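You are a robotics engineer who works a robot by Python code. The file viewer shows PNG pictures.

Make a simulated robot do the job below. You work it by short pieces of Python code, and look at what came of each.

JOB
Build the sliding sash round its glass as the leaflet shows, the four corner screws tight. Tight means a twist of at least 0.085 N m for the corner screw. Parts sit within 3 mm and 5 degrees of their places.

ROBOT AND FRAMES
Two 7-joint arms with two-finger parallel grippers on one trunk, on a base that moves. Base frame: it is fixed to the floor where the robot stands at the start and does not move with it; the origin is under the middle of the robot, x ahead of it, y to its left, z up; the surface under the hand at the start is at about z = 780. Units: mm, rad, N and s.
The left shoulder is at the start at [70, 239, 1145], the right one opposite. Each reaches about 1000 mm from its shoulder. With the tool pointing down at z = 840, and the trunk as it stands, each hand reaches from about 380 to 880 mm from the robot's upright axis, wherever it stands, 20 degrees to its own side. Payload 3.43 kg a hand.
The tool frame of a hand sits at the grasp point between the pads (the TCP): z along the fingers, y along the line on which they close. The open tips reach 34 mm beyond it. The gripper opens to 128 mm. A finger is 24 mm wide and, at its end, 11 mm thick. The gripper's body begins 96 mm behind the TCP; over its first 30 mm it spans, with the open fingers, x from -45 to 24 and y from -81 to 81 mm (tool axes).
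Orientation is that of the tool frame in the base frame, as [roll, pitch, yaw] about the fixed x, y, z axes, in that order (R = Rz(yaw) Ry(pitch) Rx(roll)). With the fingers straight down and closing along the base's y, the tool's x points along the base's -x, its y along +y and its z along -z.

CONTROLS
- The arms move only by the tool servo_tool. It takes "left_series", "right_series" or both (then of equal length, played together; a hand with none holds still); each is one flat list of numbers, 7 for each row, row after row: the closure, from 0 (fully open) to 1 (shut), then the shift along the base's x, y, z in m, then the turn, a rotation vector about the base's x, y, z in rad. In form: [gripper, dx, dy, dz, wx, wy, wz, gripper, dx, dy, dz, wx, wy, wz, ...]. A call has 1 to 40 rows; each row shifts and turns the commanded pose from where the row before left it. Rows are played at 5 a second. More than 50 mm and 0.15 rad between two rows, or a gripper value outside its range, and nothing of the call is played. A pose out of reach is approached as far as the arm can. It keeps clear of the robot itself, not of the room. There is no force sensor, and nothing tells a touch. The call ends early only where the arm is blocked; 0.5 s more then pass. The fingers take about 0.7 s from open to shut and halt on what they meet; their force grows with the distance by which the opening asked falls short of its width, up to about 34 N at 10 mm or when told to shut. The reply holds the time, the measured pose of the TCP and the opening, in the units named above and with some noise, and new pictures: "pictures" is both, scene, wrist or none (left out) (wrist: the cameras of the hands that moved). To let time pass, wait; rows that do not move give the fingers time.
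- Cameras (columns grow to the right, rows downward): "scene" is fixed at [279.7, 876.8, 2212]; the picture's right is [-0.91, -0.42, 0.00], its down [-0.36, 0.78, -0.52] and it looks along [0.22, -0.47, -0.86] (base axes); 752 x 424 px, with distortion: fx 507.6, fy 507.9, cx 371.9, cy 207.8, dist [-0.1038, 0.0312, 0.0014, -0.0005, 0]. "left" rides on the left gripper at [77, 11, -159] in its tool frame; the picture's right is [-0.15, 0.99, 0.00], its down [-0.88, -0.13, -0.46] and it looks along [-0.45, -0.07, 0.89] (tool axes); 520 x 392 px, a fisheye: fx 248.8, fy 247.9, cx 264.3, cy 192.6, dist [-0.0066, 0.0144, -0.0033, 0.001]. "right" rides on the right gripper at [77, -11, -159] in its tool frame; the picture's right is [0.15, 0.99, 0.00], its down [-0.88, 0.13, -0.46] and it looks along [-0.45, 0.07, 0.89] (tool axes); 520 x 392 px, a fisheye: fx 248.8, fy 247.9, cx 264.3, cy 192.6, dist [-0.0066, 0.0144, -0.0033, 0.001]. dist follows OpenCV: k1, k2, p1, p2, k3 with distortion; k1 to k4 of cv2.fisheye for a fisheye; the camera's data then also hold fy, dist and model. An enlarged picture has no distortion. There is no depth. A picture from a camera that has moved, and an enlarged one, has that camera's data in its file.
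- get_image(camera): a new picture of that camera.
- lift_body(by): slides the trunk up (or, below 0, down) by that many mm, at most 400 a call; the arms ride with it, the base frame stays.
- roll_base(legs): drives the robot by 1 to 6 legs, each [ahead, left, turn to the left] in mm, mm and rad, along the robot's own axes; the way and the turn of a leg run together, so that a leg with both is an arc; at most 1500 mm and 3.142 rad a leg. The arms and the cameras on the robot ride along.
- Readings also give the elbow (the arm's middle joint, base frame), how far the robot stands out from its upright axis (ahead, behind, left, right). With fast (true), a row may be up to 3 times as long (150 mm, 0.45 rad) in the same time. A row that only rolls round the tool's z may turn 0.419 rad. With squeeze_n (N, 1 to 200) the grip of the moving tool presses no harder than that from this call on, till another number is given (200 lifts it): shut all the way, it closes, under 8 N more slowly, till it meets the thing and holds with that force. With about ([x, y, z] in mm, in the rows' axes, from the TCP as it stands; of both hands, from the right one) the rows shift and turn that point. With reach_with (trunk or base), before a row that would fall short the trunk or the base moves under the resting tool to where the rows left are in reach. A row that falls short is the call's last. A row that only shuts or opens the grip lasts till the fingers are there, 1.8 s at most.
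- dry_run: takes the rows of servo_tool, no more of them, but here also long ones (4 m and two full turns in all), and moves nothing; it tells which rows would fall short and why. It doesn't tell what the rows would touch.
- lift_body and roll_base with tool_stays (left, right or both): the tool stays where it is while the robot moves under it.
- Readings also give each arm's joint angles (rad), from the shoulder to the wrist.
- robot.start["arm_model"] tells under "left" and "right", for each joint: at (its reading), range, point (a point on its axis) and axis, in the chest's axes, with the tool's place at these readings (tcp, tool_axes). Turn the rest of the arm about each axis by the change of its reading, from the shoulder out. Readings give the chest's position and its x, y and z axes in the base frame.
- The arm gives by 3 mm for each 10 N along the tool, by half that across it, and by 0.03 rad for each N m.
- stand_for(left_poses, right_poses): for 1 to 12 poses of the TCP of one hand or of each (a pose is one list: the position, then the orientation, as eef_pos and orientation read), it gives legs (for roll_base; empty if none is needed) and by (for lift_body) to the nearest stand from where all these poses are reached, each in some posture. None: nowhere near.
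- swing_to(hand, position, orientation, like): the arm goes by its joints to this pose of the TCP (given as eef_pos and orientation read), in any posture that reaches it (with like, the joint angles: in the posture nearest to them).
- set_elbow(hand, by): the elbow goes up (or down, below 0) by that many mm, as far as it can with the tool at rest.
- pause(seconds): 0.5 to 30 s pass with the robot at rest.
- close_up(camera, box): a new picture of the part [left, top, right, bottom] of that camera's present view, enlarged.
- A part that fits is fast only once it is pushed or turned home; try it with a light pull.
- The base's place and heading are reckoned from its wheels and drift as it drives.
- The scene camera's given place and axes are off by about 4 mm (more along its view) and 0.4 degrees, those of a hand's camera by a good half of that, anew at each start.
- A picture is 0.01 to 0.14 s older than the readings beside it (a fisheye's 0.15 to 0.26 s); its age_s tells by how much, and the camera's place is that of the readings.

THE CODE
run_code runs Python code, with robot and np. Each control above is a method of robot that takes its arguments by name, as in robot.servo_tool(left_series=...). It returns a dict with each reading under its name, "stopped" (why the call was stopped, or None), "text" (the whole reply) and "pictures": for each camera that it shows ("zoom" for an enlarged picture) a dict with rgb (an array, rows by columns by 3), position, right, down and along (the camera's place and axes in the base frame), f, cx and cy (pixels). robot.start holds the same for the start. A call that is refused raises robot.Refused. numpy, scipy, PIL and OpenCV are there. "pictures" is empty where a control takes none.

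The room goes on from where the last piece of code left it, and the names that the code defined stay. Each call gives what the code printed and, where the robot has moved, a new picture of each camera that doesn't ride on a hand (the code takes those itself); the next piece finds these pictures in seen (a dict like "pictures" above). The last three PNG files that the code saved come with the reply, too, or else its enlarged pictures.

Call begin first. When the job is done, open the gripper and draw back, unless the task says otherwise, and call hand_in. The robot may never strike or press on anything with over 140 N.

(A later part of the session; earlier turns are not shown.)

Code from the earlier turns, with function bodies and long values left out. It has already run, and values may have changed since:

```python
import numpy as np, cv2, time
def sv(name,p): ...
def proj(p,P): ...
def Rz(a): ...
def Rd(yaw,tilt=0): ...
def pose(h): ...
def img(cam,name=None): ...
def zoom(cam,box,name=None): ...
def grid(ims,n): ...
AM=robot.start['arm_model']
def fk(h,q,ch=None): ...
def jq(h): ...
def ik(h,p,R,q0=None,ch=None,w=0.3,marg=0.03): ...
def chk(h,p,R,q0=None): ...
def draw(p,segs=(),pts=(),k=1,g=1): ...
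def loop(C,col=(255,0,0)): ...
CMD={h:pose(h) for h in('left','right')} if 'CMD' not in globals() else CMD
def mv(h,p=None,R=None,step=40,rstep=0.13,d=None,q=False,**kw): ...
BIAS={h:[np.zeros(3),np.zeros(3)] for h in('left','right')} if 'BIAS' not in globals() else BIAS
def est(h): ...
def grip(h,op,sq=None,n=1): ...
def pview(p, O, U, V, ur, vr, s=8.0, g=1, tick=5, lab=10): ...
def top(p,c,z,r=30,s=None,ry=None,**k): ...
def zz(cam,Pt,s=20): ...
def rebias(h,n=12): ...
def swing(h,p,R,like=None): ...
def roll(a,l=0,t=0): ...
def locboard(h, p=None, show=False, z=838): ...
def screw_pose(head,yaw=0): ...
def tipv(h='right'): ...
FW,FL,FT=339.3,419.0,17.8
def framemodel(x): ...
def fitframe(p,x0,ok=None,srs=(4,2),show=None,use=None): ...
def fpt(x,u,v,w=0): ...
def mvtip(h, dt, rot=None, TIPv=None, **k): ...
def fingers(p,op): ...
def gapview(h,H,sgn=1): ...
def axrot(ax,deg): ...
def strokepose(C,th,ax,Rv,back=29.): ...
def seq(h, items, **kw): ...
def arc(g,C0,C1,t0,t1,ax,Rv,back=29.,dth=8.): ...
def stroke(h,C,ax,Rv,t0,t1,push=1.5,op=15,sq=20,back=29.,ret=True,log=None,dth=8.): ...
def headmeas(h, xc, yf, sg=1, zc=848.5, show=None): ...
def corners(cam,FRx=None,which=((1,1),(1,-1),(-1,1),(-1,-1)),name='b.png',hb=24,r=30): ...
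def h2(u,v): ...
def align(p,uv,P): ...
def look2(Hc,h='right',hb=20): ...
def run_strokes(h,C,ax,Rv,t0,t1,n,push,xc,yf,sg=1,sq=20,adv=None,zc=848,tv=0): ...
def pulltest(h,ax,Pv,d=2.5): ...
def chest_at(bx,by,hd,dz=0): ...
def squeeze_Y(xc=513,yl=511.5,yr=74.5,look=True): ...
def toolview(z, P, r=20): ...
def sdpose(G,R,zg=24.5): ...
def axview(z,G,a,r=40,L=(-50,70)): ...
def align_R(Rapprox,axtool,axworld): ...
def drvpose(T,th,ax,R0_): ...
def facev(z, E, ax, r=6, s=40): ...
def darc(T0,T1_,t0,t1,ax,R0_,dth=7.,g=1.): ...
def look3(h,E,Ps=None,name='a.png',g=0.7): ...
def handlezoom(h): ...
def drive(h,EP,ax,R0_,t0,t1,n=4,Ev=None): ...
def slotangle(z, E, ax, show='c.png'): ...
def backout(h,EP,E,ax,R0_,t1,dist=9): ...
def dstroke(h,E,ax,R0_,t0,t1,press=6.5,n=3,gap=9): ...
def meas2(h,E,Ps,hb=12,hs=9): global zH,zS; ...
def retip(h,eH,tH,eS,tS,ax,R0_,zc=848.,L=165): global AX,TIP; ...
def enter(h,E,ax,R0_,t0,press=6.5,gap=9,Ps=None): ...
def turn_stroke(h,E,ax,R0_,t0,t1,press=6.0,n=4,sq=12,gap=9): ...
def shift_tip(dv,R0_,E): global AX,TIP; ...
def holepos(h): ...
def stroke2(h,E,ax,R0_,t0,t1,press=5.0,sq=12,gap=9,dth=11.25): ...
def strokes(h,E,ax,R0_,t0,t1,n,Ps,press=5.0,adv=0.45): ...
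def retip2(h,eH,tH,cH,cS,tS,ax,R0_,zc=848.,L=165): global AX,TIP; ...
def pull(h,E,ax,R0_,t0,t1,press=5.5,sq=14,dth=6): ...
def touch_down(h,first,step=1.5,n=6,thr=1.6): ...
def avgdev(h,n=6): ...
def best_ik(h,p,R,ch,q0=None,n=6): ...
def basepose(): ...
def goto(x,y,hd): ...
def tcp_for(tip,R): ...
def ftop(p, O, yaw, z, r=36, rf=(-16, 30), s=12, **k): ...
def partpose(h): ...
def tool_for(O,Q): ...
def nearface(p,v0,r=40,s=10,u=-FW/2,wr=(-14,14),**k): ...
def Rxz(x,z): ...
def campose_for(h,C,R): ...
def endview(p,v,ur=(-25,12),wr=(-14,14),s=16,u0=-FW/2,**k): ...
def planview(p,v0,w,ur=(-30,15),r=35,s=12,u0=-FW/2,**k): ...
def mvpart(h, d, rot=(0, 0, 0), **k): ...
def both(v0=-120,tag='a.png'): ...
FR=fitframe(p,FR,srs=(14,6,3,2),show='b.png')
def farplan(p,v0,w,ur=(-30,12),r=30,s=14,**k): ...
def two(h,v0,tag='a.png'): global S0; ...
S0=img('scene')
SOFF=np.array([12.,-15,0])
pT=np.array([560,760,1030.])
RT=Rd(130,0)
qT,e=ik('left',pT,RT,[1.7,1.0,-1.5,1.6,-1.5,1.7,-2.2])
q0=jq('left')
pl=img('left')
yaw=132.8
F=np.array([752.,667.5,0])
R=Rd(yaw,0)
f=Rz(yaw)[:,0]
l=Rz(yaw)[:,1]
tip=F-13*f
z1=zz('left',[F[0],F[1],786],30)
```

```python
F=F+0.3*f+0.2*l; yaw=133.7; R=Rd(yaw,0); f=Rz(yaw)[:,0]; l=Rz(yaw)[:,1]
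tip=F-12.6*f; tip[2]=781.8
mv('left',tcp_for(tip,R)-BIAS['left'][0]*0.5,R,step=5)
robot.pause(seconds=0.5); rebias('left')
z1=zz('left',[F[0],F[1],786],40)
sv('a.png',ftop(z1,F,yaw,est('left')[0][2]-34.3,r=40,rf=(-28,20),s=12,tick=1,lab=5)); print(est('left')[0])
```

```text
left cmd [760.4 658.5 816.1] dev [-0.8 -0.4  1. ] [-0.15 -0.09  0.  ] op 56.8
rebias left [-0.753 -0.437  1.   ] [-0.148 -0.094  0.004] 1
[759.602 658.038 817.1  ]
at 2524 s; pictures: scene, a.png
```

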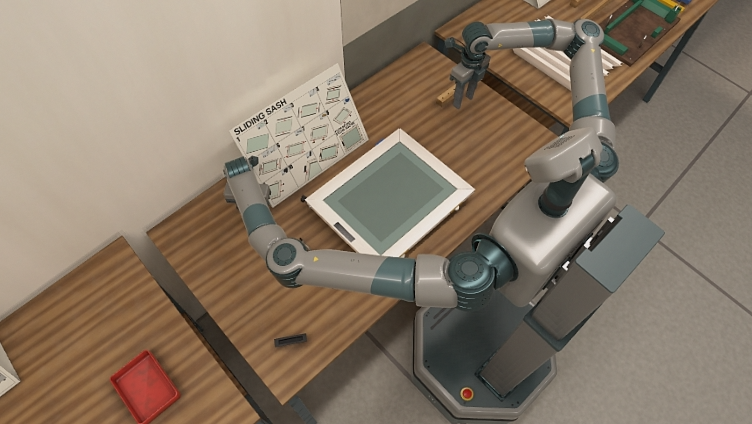

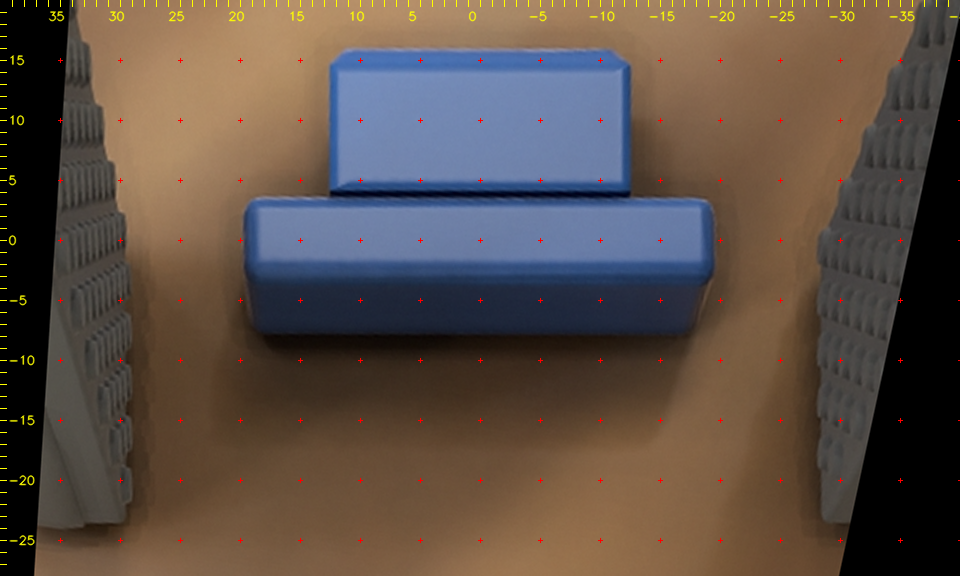

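```python
mv('left',d=-1.1*f+[0,0,-1.2])
grip('left',0,sq=20); robot.pause(seconds=0.5)
P,R=est('left'); print(P)
O=F+0.4*l; O[2]=785
PT=(R.T@(O-P),R.T@Rz(yaw)); print(PT[0])
mv('left',d=[0,0,25],step=8); robot.pause(seconds=0.5)
O,Qp=partpose('left')
z1=zz('left',O,36); sv('a.png',grid([z1,ftop(z1,O,yaw,O[2]+6,r=30,rf=(-20,20),s=13,tick=1,lab=5)],2))
```

```text
left cmd [760.4 657.2 815.9] dev [0.7 2.  0.1] [0. 0. 0.] op 56.8
left opening 37.3
[760.963 658.227 816.086]
[-13.246   0.603  31.067]
left cmd [760.4 657.2 840.9] dev [ 0.4  0.2 -1.2] [-0.12  0.12 -0.  ] op 37.3
at 2528 s; pictures: scene, a.png
```

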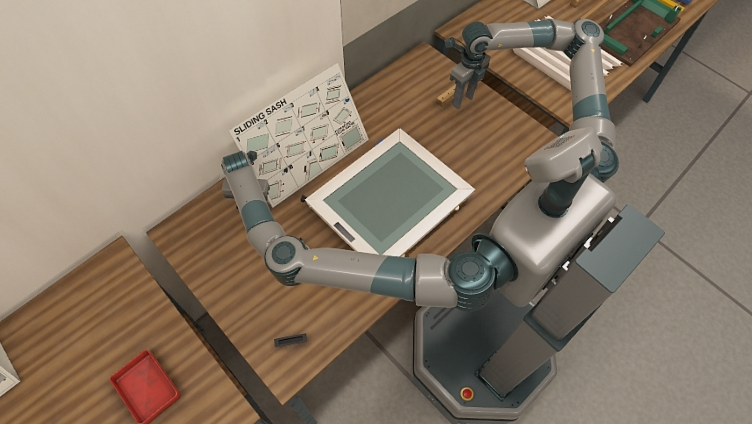

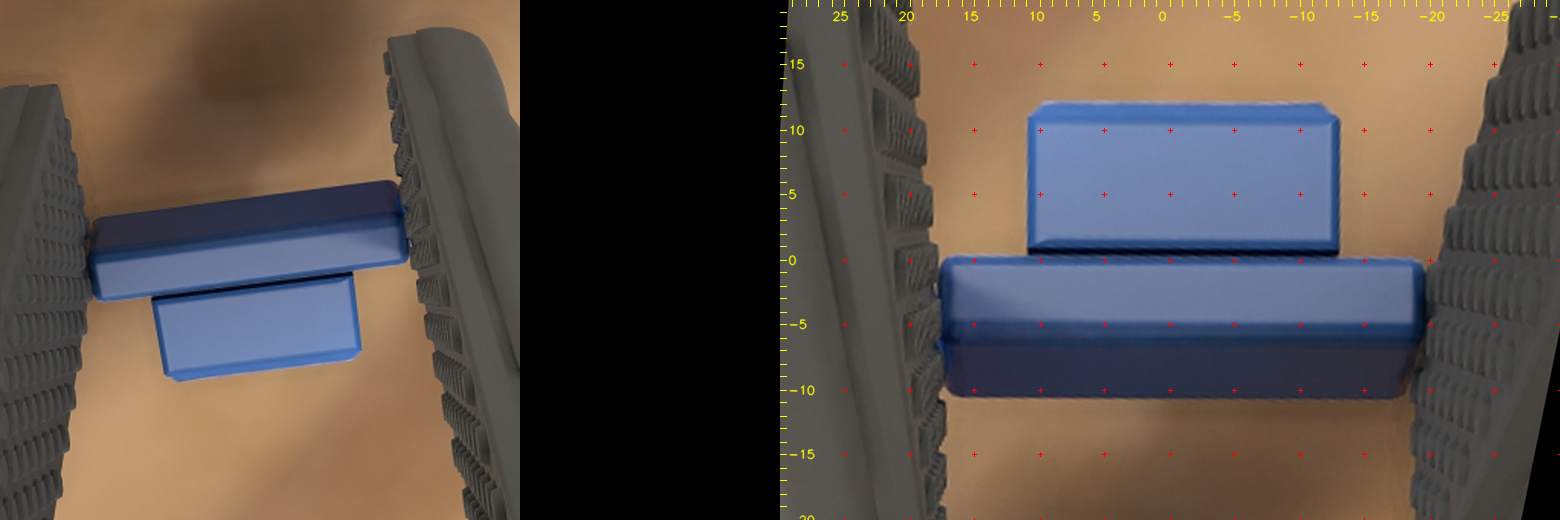

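```python
mv('left',[720,640,935])
Qg=Rz(FR[2]+180)
p1,R1=tool_for(fpt(FR,FW/2+28,122,60),Qg); chk('left',p1,R1)
mv('left',p1,R1)
robot.pause(seconds=0.5); rebias('left')
p=img('left'); sv('a.png',draw(p,loop(framemodel(FR)[0]),k=2))
z1=zz('left',fpt(FR,FW/2,120,0),50); sv('b.png',farplan(z1,120,6.5,ur=(-30,20),r=40,s=10,tick=1,lab=5))
```

```text
left cmd [720. 640. 935.] dev [ 1.4  0.3 -0.2] [-0.04  0.2  -0.  ] op 37.3
[ 1.557  0.56  -1.453  1.414 -1.599  1.676  0.873] err 0.0 elbow [ 469.  665. 1140.] wrist [ 714.  435. 1175.]
left cmd [714.3 434.4 938.8] dev [-0.5  0.4 -1. ] [ 0.03 -0.03 -0.24] op 37.3
rebias left [ 0.693  0.413 -0.2  ] [ 0.     0.124 -0.   ] 5
at 2531 s; pictures: scene, a.png, b.png
```

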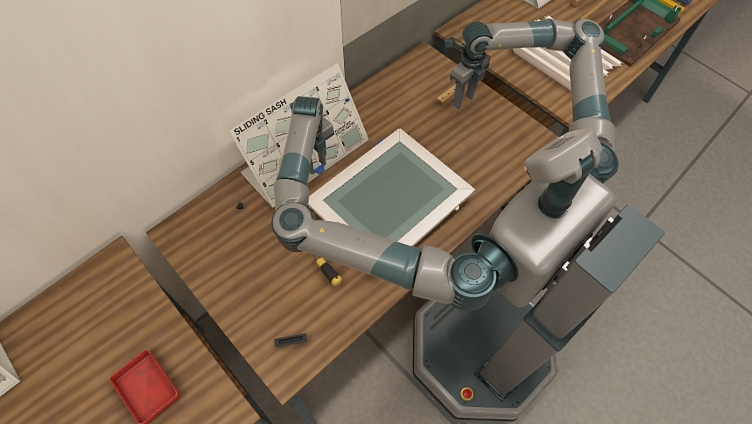

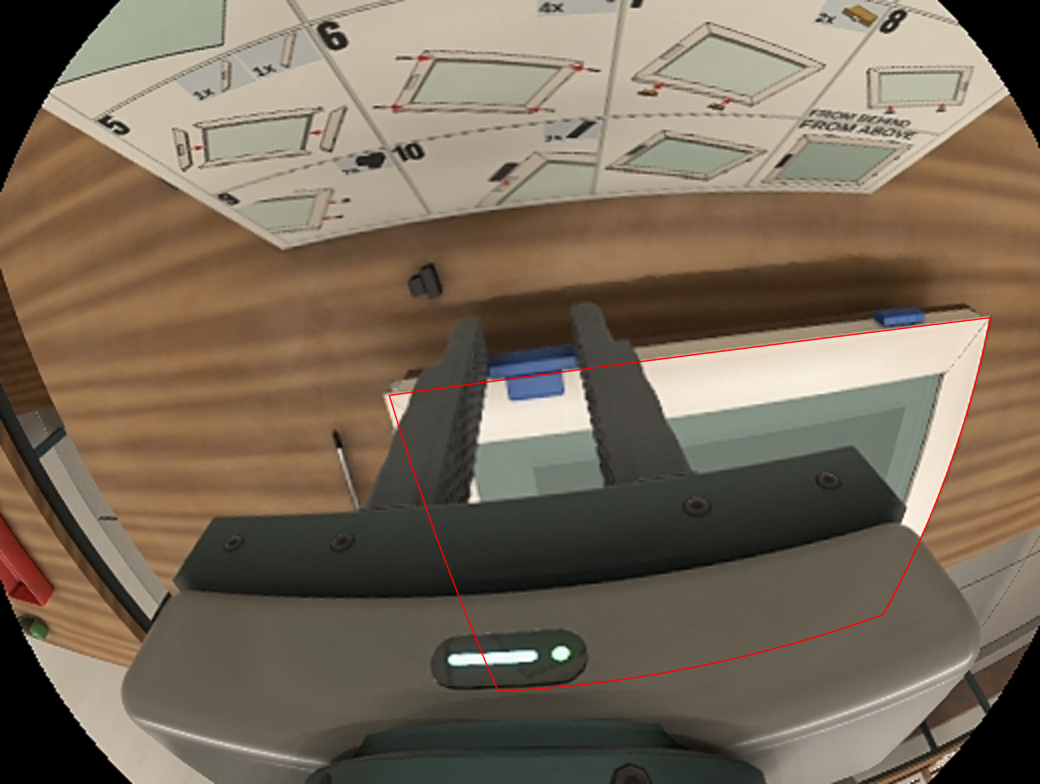

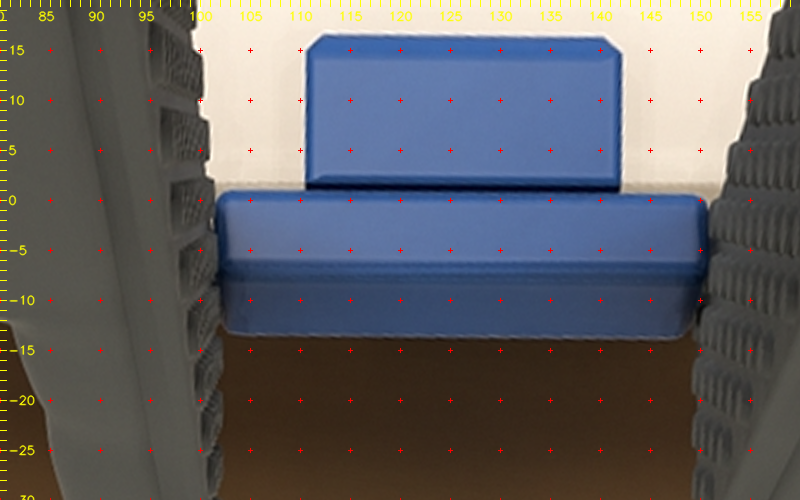

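```python
p1,R1=tool_for(fpt(FR,FW/2+26,122,0.3),Qg); mv('left',p1,R1,step=15)
mvpart('left',[-7,0,0],step=4)
rebias('left')
z1,z2=two('left',122); sv('b.png',z2)
```

```text
left cmd [712.3 434.3 879.1] dev [0.4 0.7 0.4] [ 0.03 -0.03 -0.29] op 37.3
left cmd [705.3 434.2 879.1] dev [-0.8  0.2 -0.3] [ 0.03 -0.03 -0.29] op 37.3
rebias left [-0.22   0.422  0.02 ] [ 0.029 -0.028 -0.295] 2
slope u,v per z [ 0.589 -0.042]
slope u,v per z [-0.543  0.381]
at 2534 s; pictures: scene, a.png, b.png
```

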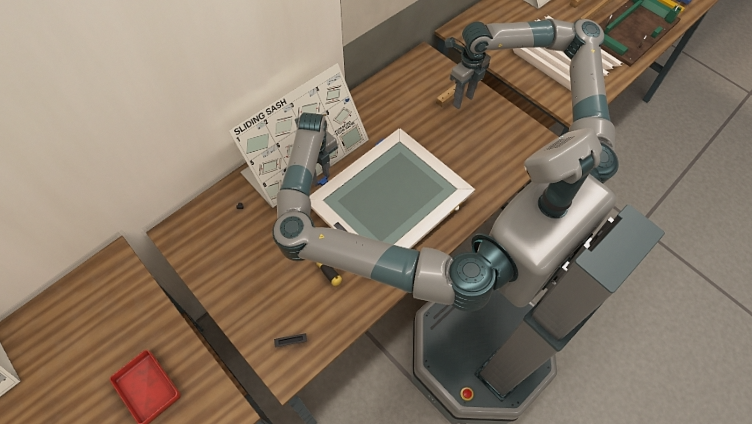

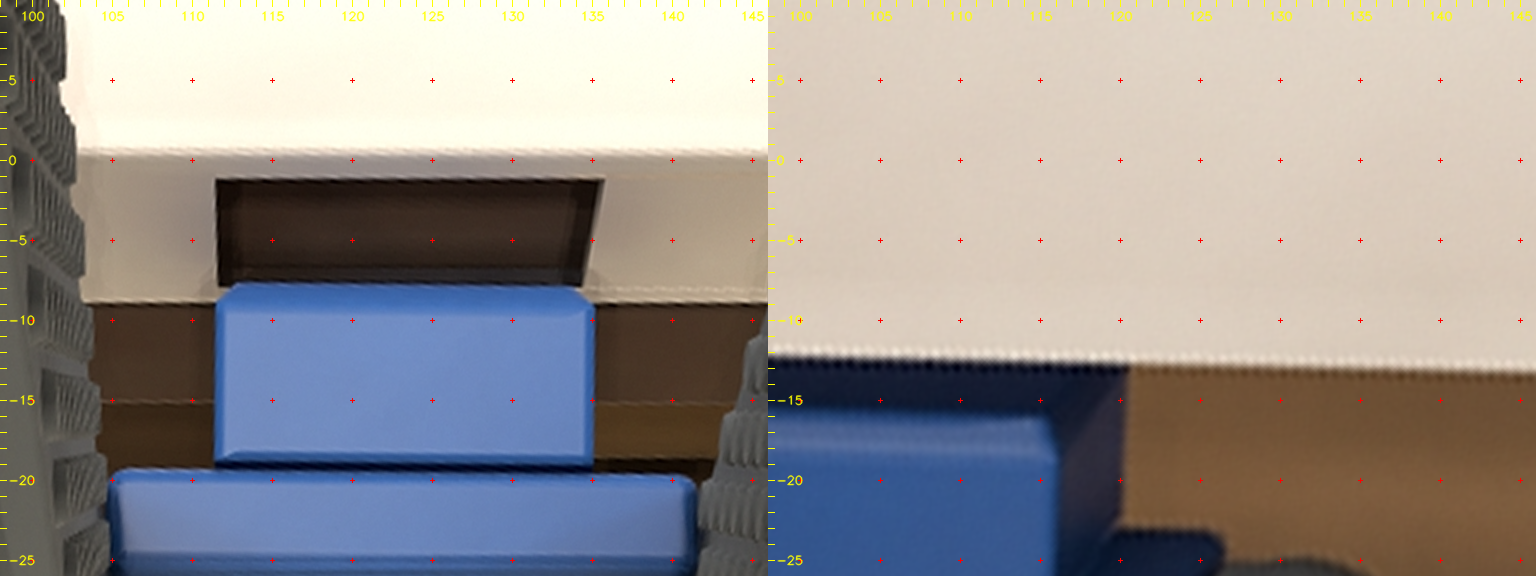

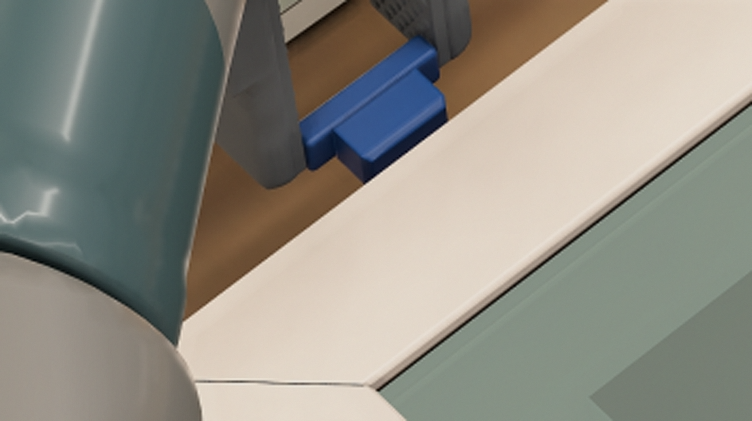

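```python
mvpart('left',[-3,0.35,1.1],(0,0,0.6),step=2)
for i in range(3): mvpart('left',[-2.5,0,0],step=1.3)
z1,z2=two('left',122)
```

```text
left cmd [702.1 435.  880.2] dev [-0.3 -0.  -1.5] [-0.17 -0.01  0.32] op 37.3
left cmd [699.6 435.  880.2] dev [-1.8 -0.9 -0. ] [-0.06 -0.    0.32] op 37.3
left cmd [697.1 434.9 880.2] dev [ 0.9  0.1 -1. ] [-0.17 -0.12  0.37] op 37.3
left cmd [694.6 434.9 880.2] dev [-0.2 -0.2 -1. ] [-0.17 -0.12  0.37] op 37.3
slope u,v per z [ 0.53  -0.031]
slope u,v per z [-0.543  0.381]
at 2539 s; pictures: scene, a.png
```

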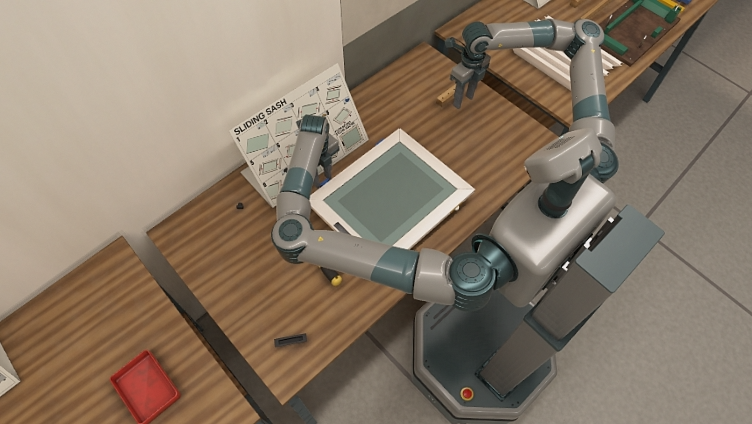

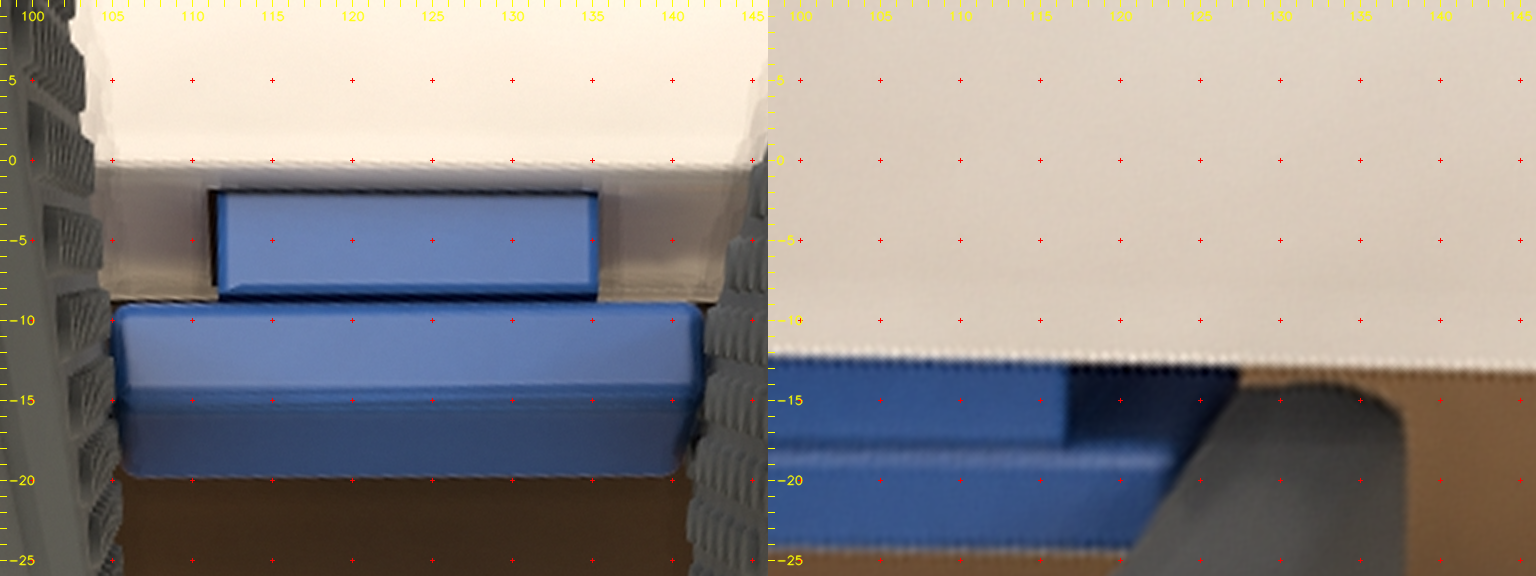

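```python
mvpart('left',[-6.3,-0.2,0],step=1.3)
for i in range(3): mvpart('left',[-1.1,0,0],step=1)
z1,z2=two('left',122,'a.png')
mvpart('left',[3.3,0,0],step=1.5)
for i in range(3): mvpart('left',[1.0,0,0],step=1)
z1,z2=two('left',122,'b.png')
```

```text
left cmd [688.3 434.5 880.2] dev [-0.1  0.9 -1.9] [-0.17 -0.12  0.32] op 37.3
left cmd [687.2 434.5 880.2] dev [ 1.2  0.  -0.5] [-0.17 -0.12  0.32] op 37.3
left cmd [686.1 434.5 880.2] dev [ 1.8  0.1 -0.5] [-0.11 -0.18  0.37] op 37.3
left cmd [685.  434.4 880.2] dev [ 1.1 -0.6 -1.2] [-0.1 -0.4  0.2] op 37.3
slope u,v per z [ 0.479 -0.035]
slope u,v per z [-0.543  0.381]
left cmd [688.3 434.5 880.2] dev [-2.1 -0.7 -1.5] [-0.11 -0.    0.2 ] op 37.3
left cmd [689.3 434.5 880.2] dev [-2.9 -0.7 -1.6] [-0.12  0.28  0.09] op 37.3
left cmd [690.3 434.6 880.2] dev [-2.5  0.5 -2.5] [-0.13  0.4  -0.03] op 37.3
left cmd [691.3 434.6 880.2] dev [-3.1  0.3 -2.5] [-0.13  0.4  -0.03] op 37.3
slope u,v per z [ 0.51  -0.032]
slope u,v per z [-0.543  0.381]
at 2546 s; pictures: scene, a.png, b.png
```

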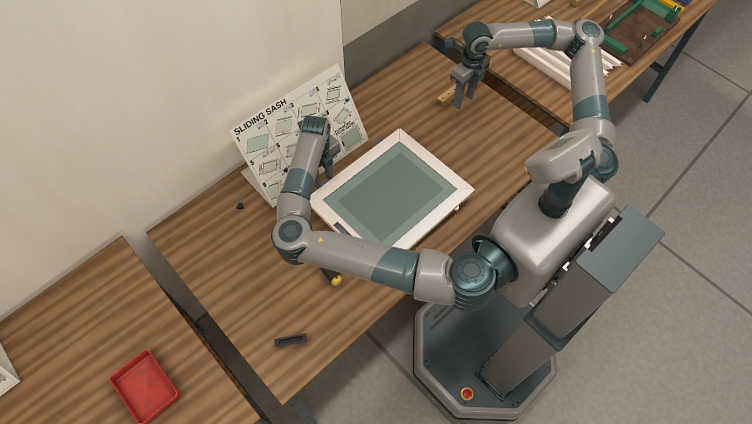

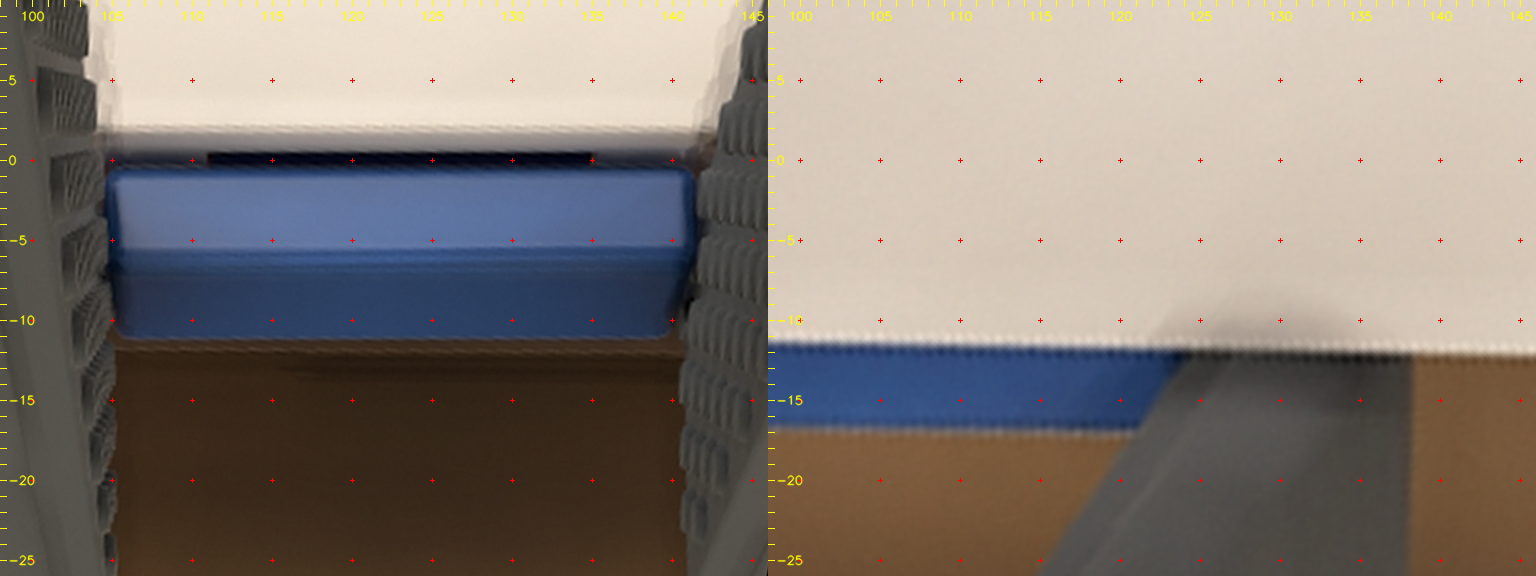

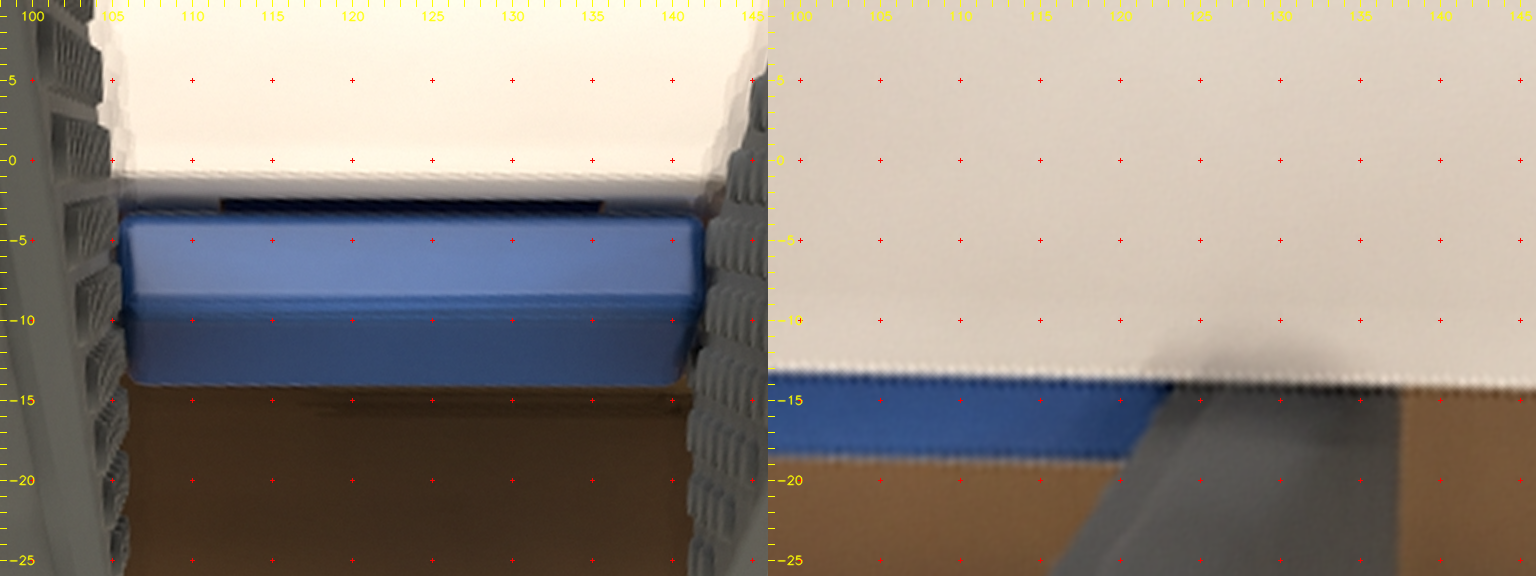

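```python
mvpart('left',[-3.2,0,0],step=1.5)
grip('left',50)
mvpart('left',[8,0,0]); mv('left',d=[0,0,80]); mv('left',[690,490,960],Rd(93,0))
q0=jq('left')
def marg(h,q):
    rg=np.array(AM[h]['range']); return np.minimum(q-rg[:,0],rg[:,1]-q).min()
for b in [(20,226,0),(20,226,-20),(20,200,-25),(20,230,-30),(10,170,-25)]:
    ch=chest_at(*b); o=[]
    for P,y,q7 in (([716,490,816],93,None),([824,686,816],-48,-2.5),([435,70,879],91,None),([575,70,879],91,None)):
        qq=q0.copy()
        if q7: qq[6]=q7
        q,e=ik('left',np.array(P,float),Rd(y,0),qq,ch); o.append((round(e,1),q[[1,3,6]].round(2).tolist()))
    print(b,o)
```

```text
left cmd [688.1 434.5 880.2] dev [-0.1  0.4 -2.1] [-0.11 -0.    0.09] op 37.3
left opening 50.1
left cmd [696.1 434.7 880.2] dev [-0.6 -0.8 -0.4] [-0.11 -0.    0.09] op 50.1
left cmd [696.1 434.7 960.2] dev [-0.1 -0.3 -1.8] [-0.23 -0.12  0.09] op 50.1
left cmd [690. 490. 960.] dev [-0.5  1.8 -0.5] [-0.31  0.42  0.31] op 50.1
(20, 226, 0) [(0.0, [0.64, 1.38, -0.78]), (104.8, [0.61, 1.32, -2.97]), (0.0, [-0.08, 1.83, 0.34]), (0.0, [-0.07, 1.42, -0.07])]
(20, 226, -20) [(0.0, [1.18, 1.69, -0.66]), (94.2, [1.16, 1.49, -2.97]), (0.0, [0.29, 2.09, 0.58]), (0.0, [0.38, 1.76, 0.16])]
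(20, 200, -25) [(0.0, [1.36, 1.73, -0.7]), (103.0, [1.34, 1.5, -2.97]), (0.0, [0.44, 2.23, 0.65]), (0.0, [0.55, 1.9, 0.21])]
(20, 230, -30) [(0.0, [1.45, 1.8, -0.64]), (98.3, [1.45, 1.53, -2.97]), (0.0, [0.47, 2.22, 0.7]), (0.0, [0.6, 1.91, 0.26])]
(10, 170, -25) [(0.0, [1.38, 1.67, -0.79]), (113.5, [1.35, 1.45, -2.97]), (0.0, [0.53, 2.28, 0.62]), (0.0, [0.63, 1.93, 0.18])]
at 2552 s; pictures: scene
```

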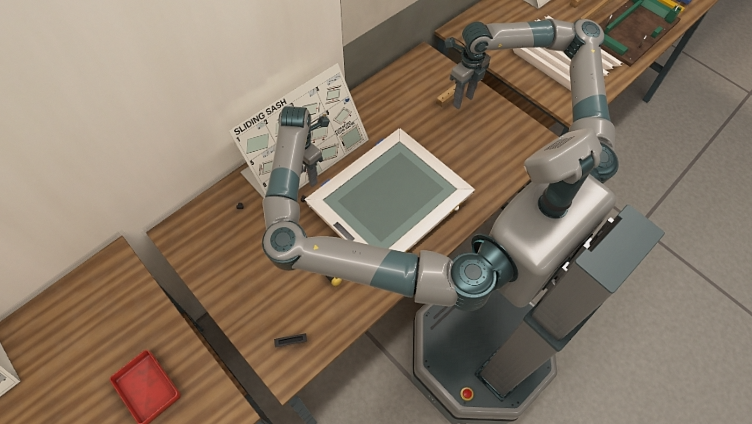

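```python
for b in [(20,226,0),(20,300,0),(20,226,-20),(20,300,-15)]:
    ch=chest_at(*b); qq=q0.copy(); qq[6]=2.5
    q,e=ik('left',np.array([824,686,816.]),Rd(-48,0),qq,ch); print(b,q.round(2),round(e,1))
mv('right',[380,-300,1020],Rd(-120,0))
grip('left',40)
yaw=93; F=np.array([716.,503.,0]); R=Rd(yaw,0); f=Rz(yaw)[:,0]; l=Rz(yaw)[:,1]
tip=F-13*f; tip[2]=870
mv('left',tcp_for(tip,R),R,step=20)
robot.pause(seconds=0.5); rebias('left')
pl=img('left'); sv('a.png',draw(pl,loop(framemodel(FR)[0]),k=2))
z1=zz('left',[F[0]-10,F[1],786],50)
sv('b.png',grid([ftop(z1,F,yaw,791,r=25,rf=(-18,20),s=14,tick=1,lab=5,g=0.6),top(pl,[710,500],839,r=60,s=4.4)],2))
```

```text
(20, 226, 0) [ 1.44  0.37 -1.4   0.17 -1.72  1.46  2.11] 3.2
(20, 300, 0) [ 1.42  0.44 -1.46  0.55 -1.68  1.48  2.41] 0.0
(20, 226, -20) [ 1.33  1.13 -1.43  0.94 -1.61  1.45  2.46] 0.0
(20, 300, -15) [ 1.36  0.95 -1.43  1.   -1.66  1.47  2.62] 0.0
right cmd [ 380. -300. 1020.] dev [-0.6  0.2 -0.3] [-0.12  0.03  0.1 ] op 49.9
left opening 39.7
left cmd [716.7 490.  904.3] dev [-1.1 -0.5  0.3] [-0.12  0.08  0.43] op 39.7
rebias left [-0.541 -0.407 -1.35 ] [-0.121  0.041  0.087] 12
at 2557 s; pictures: scene, a.png, b.png
```

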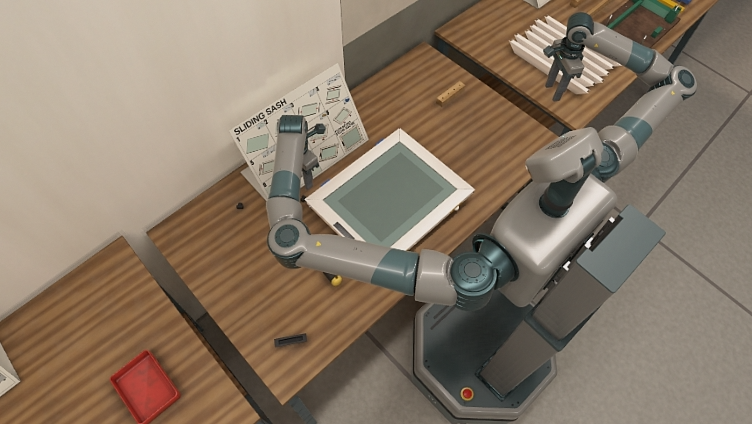

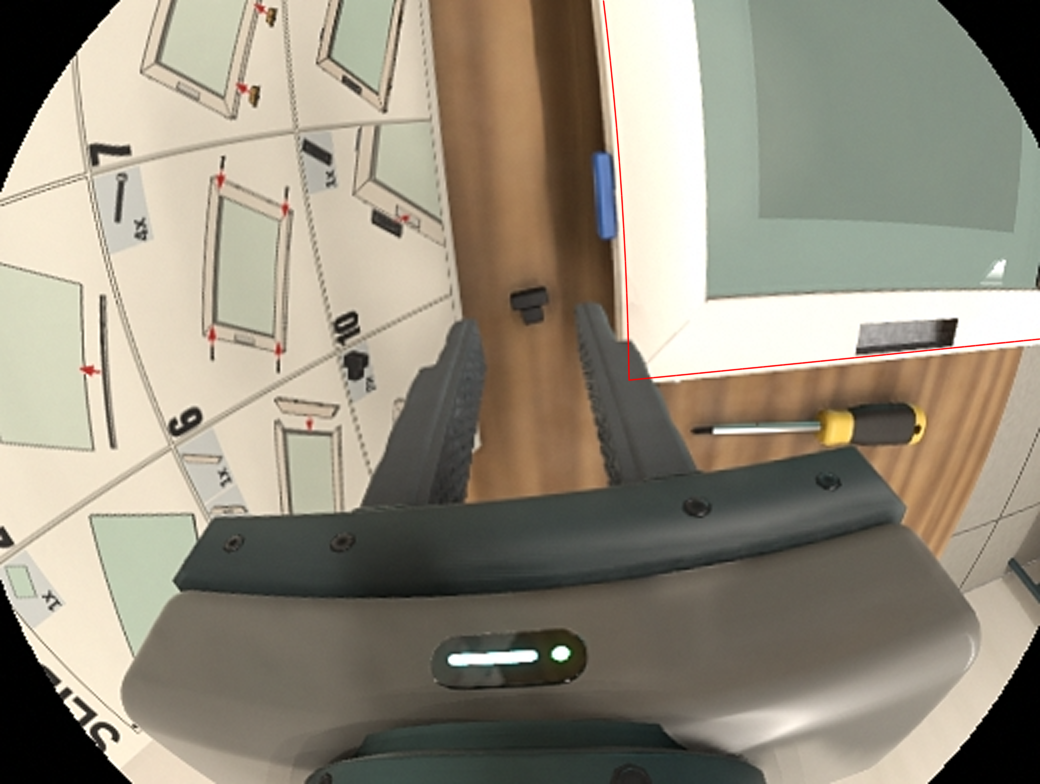

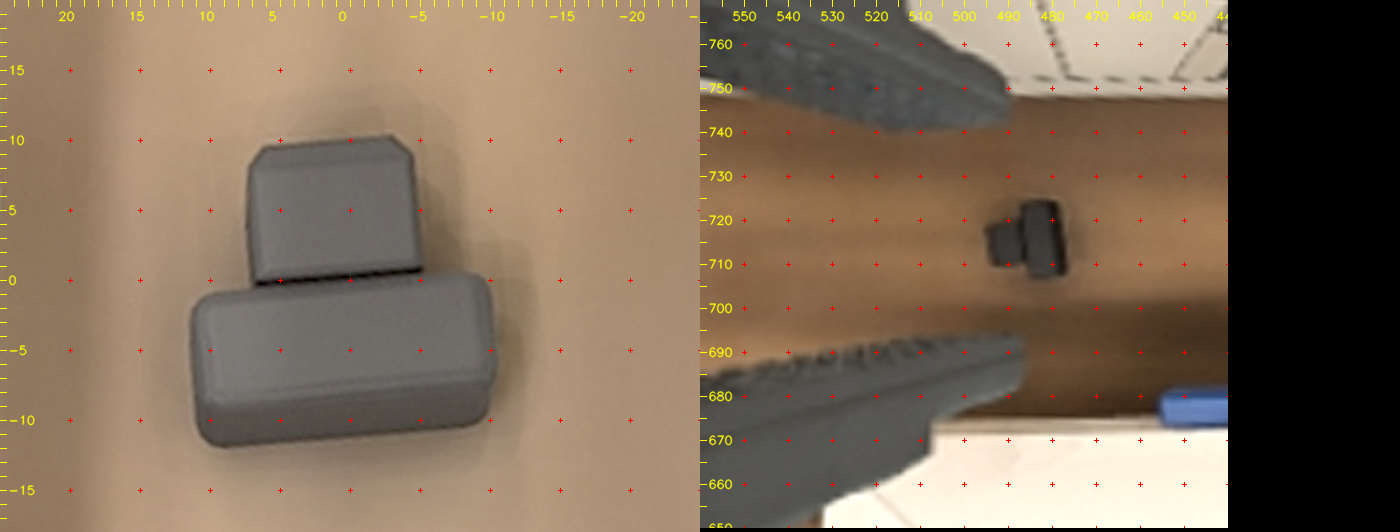

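```python
F=F+0.8*l; yaw=98.2; R=Rd(yaw,0); f=Rz(yaw)[:,0]; l=Rz(yaw)[:,1]
grip('left',30)
tip=F-12.8*f; tip[2]=860
mv('left',tcp_for(tip,R),R,step=10); tip[2]=805
mv('left',tcp_for(tip,R),R,step=10)
robot.pause(seconds=0.5); rebias('left')
pl=img('left'); z1=zz('left',[F[0],F[1],786],30); z2=zz('left',[685,490,850],45)
sv('a.png',grid([ftop(z1,F,yaw,791,r=20,rf=(-18,18),s=14,tick=1,lab=5,g=0.6),top(z2,[690,485],857,r=30,s=8.5,tick=1,lab=5)],2))
```

```text
left opening 30.0
left cmd [717.  490.3 894.3] dev [-1.2 -0.5  0.1] [0.04 0.16 0.15] op 30.0
left cmd [717.  490.3 839.3] dev [0.2 0.3 1. ] [0.04 0.16 0.15] op 30.0
rebias left [-1.065  0.008  1.   ] [0.035 0.155 0.153] 3
at 2561 s; pictures: scene, a.png
```

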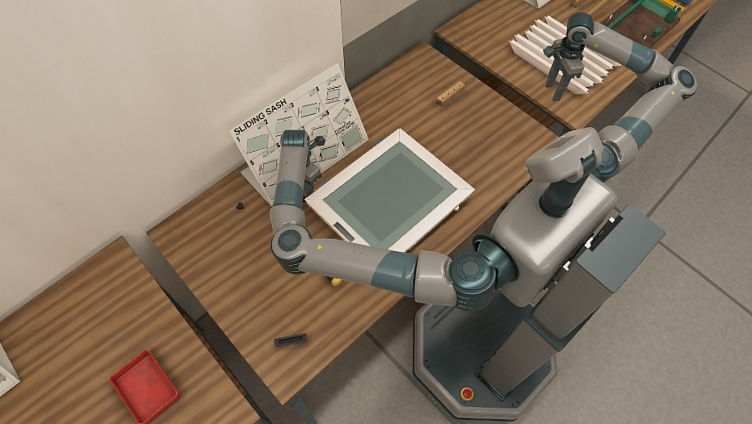

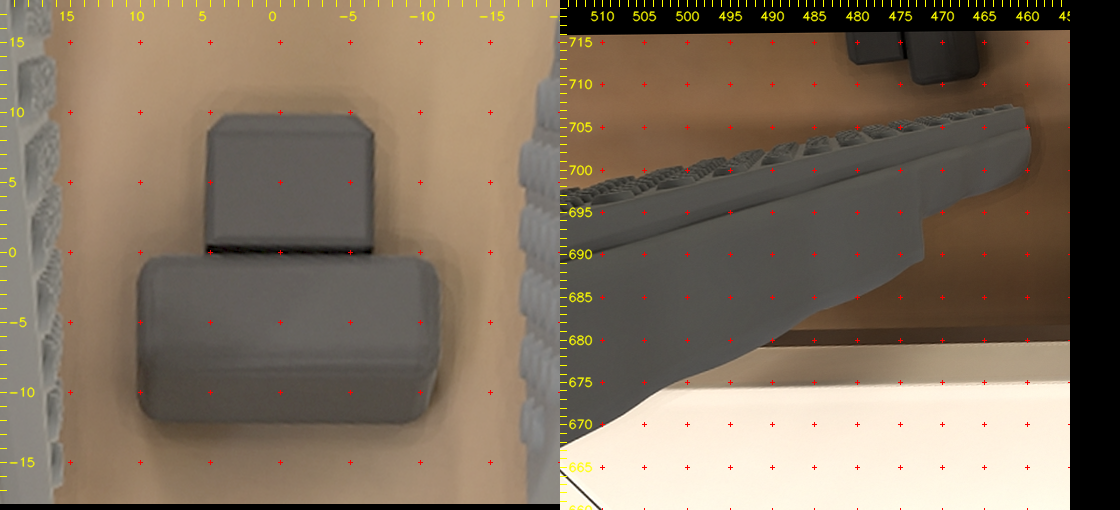

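```python
F=F-0.7*l-0.1*f
tip=F-13.0*f; tip[2]=781.6
mv('left',tcp_for(tip,R)-BIAS['left'][0]*0.5,R,step=5)
robot.pause(seconds=0.5); rebias('left')
z1=zz('left',[F[0],F[1],786],34)
sv('a.png',ftop(z1,F,yaw,est('left')[0][2]-34.3,r=25,rf=(-28,20),s=12,tick=1,lab=5,g=0.7)); print(est('left')[0])
```

```text
left cmd [717.8 490.1 815.9] dev [ 1.  -0.7 -0.2] [-0.11 -0.05  0.21] op 30.0
rebias left [ 0.969 -0.746 -0.2  ] [-0.108 -0.05   0.21 ] 1
[718.731 489.346 815.7  ]
at 2563 s; pictures: scene, a.png
```

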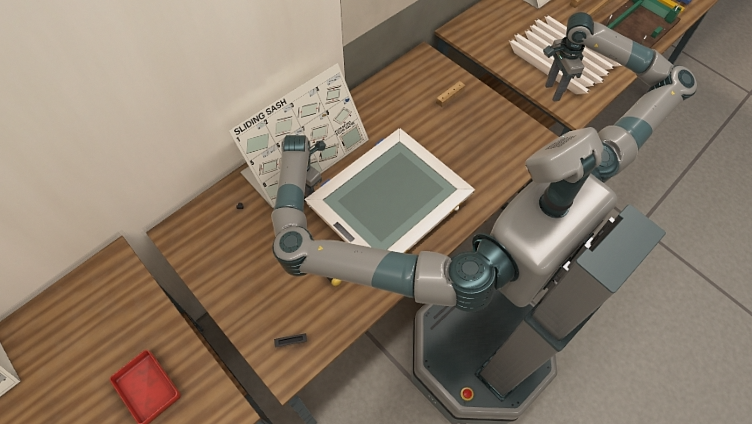

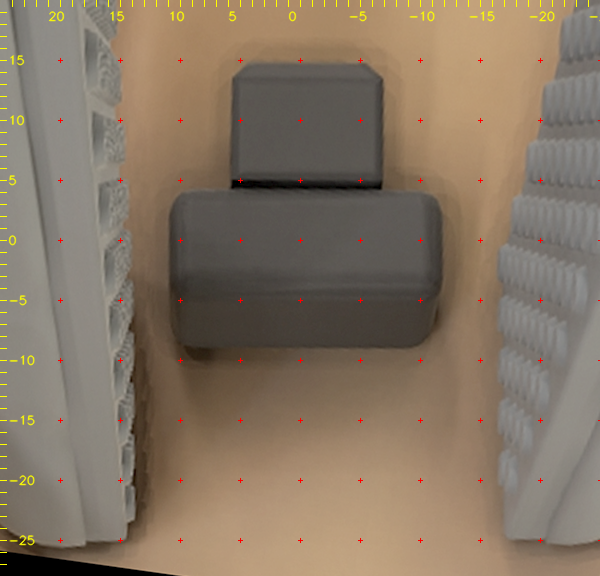

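```python
mv('left',d=1.1*l)
grip('left',0,sq=20); robot.pause(seconds=0.5)
P,R=est('left'); print(P)
O=F+0.1*f; O[2]=785
PT=(R.T@(O-P),R.T@Rz(yaw)); print(PT[0])
mv('left',d=[1,0,30],step=8); mv('left',d=[0,0,100],step=25); robot.pause(seconds=0.5)
O,Qp=partpose('left')
z1=zz('left',O,30); sv('a.png',grid([z1,ftop(z1,O,yaw,O[2]+6,r=22,rf=(-20,20),s=13,tick=1,lab=5,g=0.6)],2))
```

```text
left cmd [717.6 489.2 815.7] dev [ 0.3 -0.7  0.7] [-0.1  -0.13  0.  ] op 30.0
left opening 20.7
[717.626 489.013 816.258]
[-14.21   -0.322  31.23 ]
left cmd [718.6 489.2 845.7] dev [-1.   0.4 -0.8] [-0. -0. -0.] op 20.7
left cmd [718.6 489.2 945.7] dev [-0.  -0.1  0.2] [-0. -0. -0.] op 20.7
at 2568 s; pictures: scene, a.png
```

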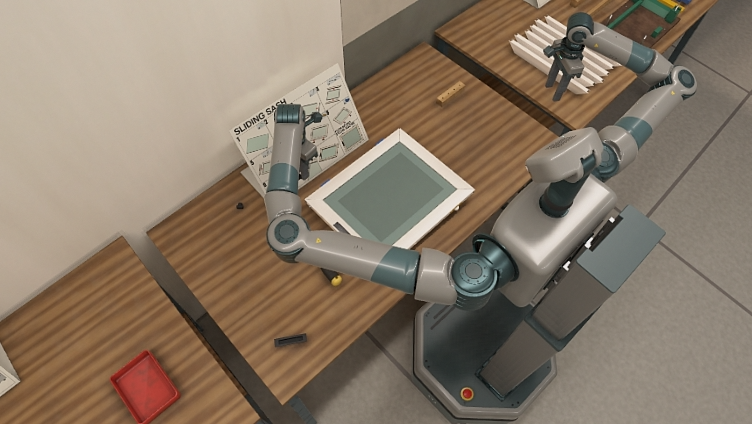

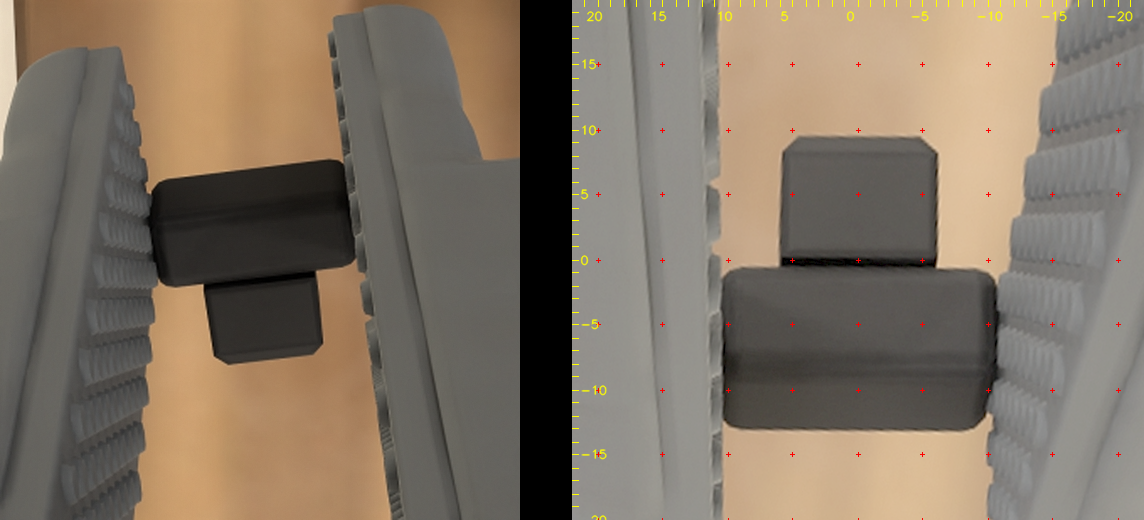

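```python
Qb=Rz(FR[2]+90)
mv('left',[640,330,980],Rd(92,0))
p1,R1=tool_for(fpt(FR,70,-FL/2-34,70),Qb); chk('left',p1,R1); mv('left',p1,R1)
p1,R1=tool_for(fpt(FR,70,-FL/2-32,25),Qb); mv('left',p1,R1,step=15)
robot.pause(seconds=0.5); rebias('left')
p=img('left'); sv('a.png',draw(p,loop(framemodel(FR)[0]),k=2))
def rplan(p,u0,w,ur=(-30,12),r=30,s=14,**k):
    Q=Rz(FR[2]); return pview(p,fpt(FR,0,-FL/2,w),Q[:,0],Q[:,1],(u0-r,u0+r),ur,s,**k)
sv('b.png',rplan(p,0,6.5,ur=(-40,20),r=180,s=3,tick=10,lab=20))
```

```text
left cmd [640. 330. 980.] dev [-0.2  0.9 -1.2] [ 0.06 -0.09 -0.06] op 20.7
[ 1.566 -0.119 -1.446  1.335 -1.604  1.688 -0.094] err 0.0 elbow [ 509.  380. 1146.] wrist [ 582.   52. 1185.]
left cmd [581.6  51.  949. ] dev [-0.5  0.5 -0.9] [-0.06 -0.06 -0.11] op 20.7
left cmd [581.6  53.  904. ] dev [-0.9  1.1 -0.6] [-0.06  0.07 -0.11] op 20.7
rebias left [-0.171  0.383 -0.602] [-0. -0. -0.] 7
at 2574 s; pictures: scene, a.png, b.png
```

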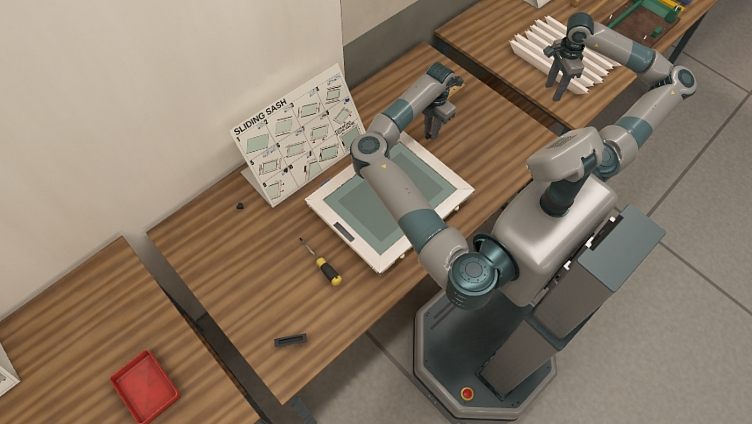

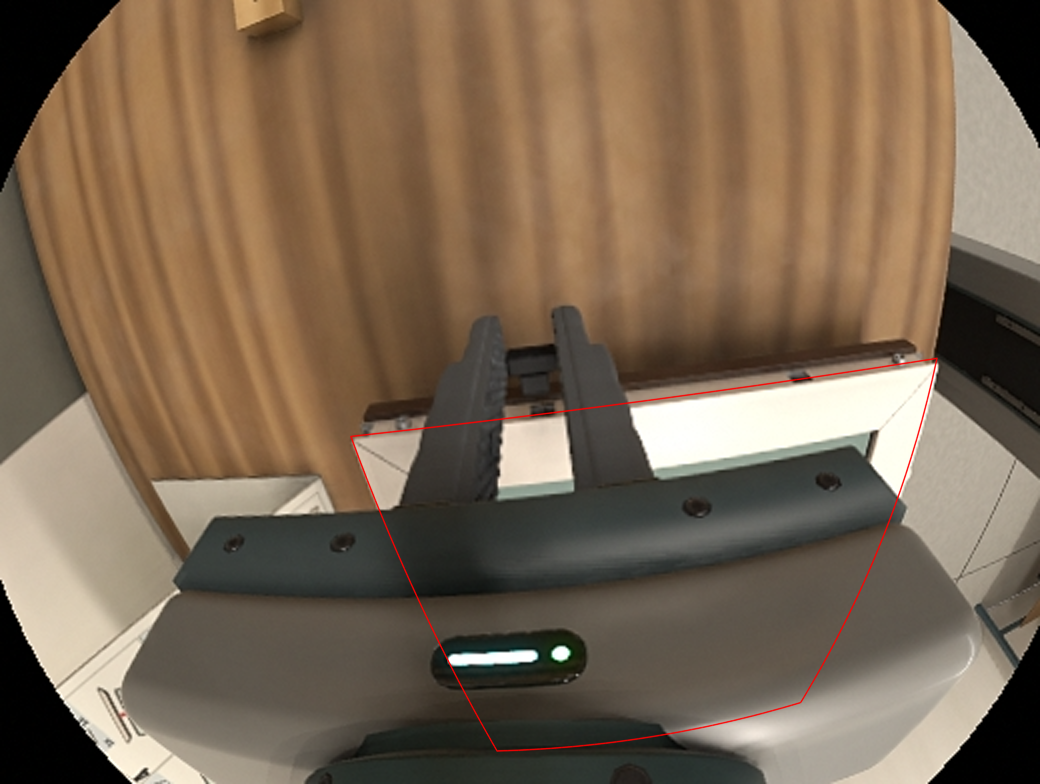

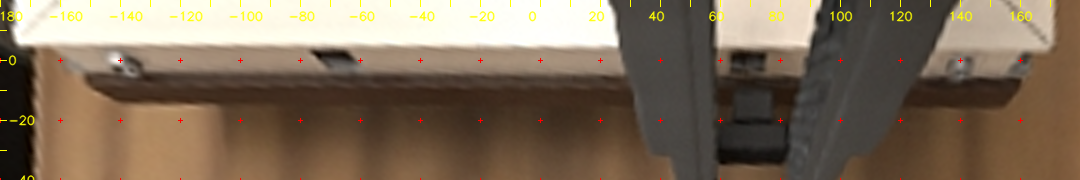

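```python
p1,R1=tool_for(fpt(FR,69.5,-FL/2-24,1.0),Qb); mv('left',p1,R1,step=10)
mvpart('left',[0,10,0],step=4); rebias('left')
def twoR(h,u0,tag='a.png'):
    global S0
    robot.pause(seconds=0.5)
    z1=zz(h,fpt(FR,u0,-FL/2-4,0),26)
    S0=img('scene'); u,v=proj(S0,fpt(FR,u0,-FL/2-6,6)+SOFF)[0]; z2=zoom('scene',[round(u-16),round(v-9),round(u+16),round(v+9)])
    z2=dict(z2); z2['position']=z2['position']-SOFF
    sv(tag,grid([rplan(z1,u0,FT/2,ur=(-22,12),r=18,s=18,tick=1,lab=5,g=0.6),rplan(z2,u0,FT/2,ur=(-22,12),r=22,s=18,tick=1,lab=5,g=0.6)],2))
    P=fpt(FR,u0,-FL/2,FT/2); Q=Rz(FR[2])
    for z in(z1,z2):
        d=Q.T@(z['position']-P); print('slope u,v per z',(d[:2]/d[2]).round(3))
    return z1,z2
SOFF=np.array([20.,-30,0])
z1,z2=twoR('left',70); sv('b.png',z2)
```

```text
left cmd [580.9  61.  880. ] dev [-0.2  0.9 -0.3] [-0.17  0.06 -0.11] op 20.7
left cmd [580.7  71.  880. ] dev [ 0.1  0.  -0.2] [-0.17 -0.06 -0.11] op 20.7
rebias left [-0.063  0.467 -0.252] [-0.172  0.001 -0.111] 2
slope u,v per z [-0.051 -0.564]
slope u,v per z [-0.476  0.637]
at 2576 s; pictures: scene, a.png, b.png
```

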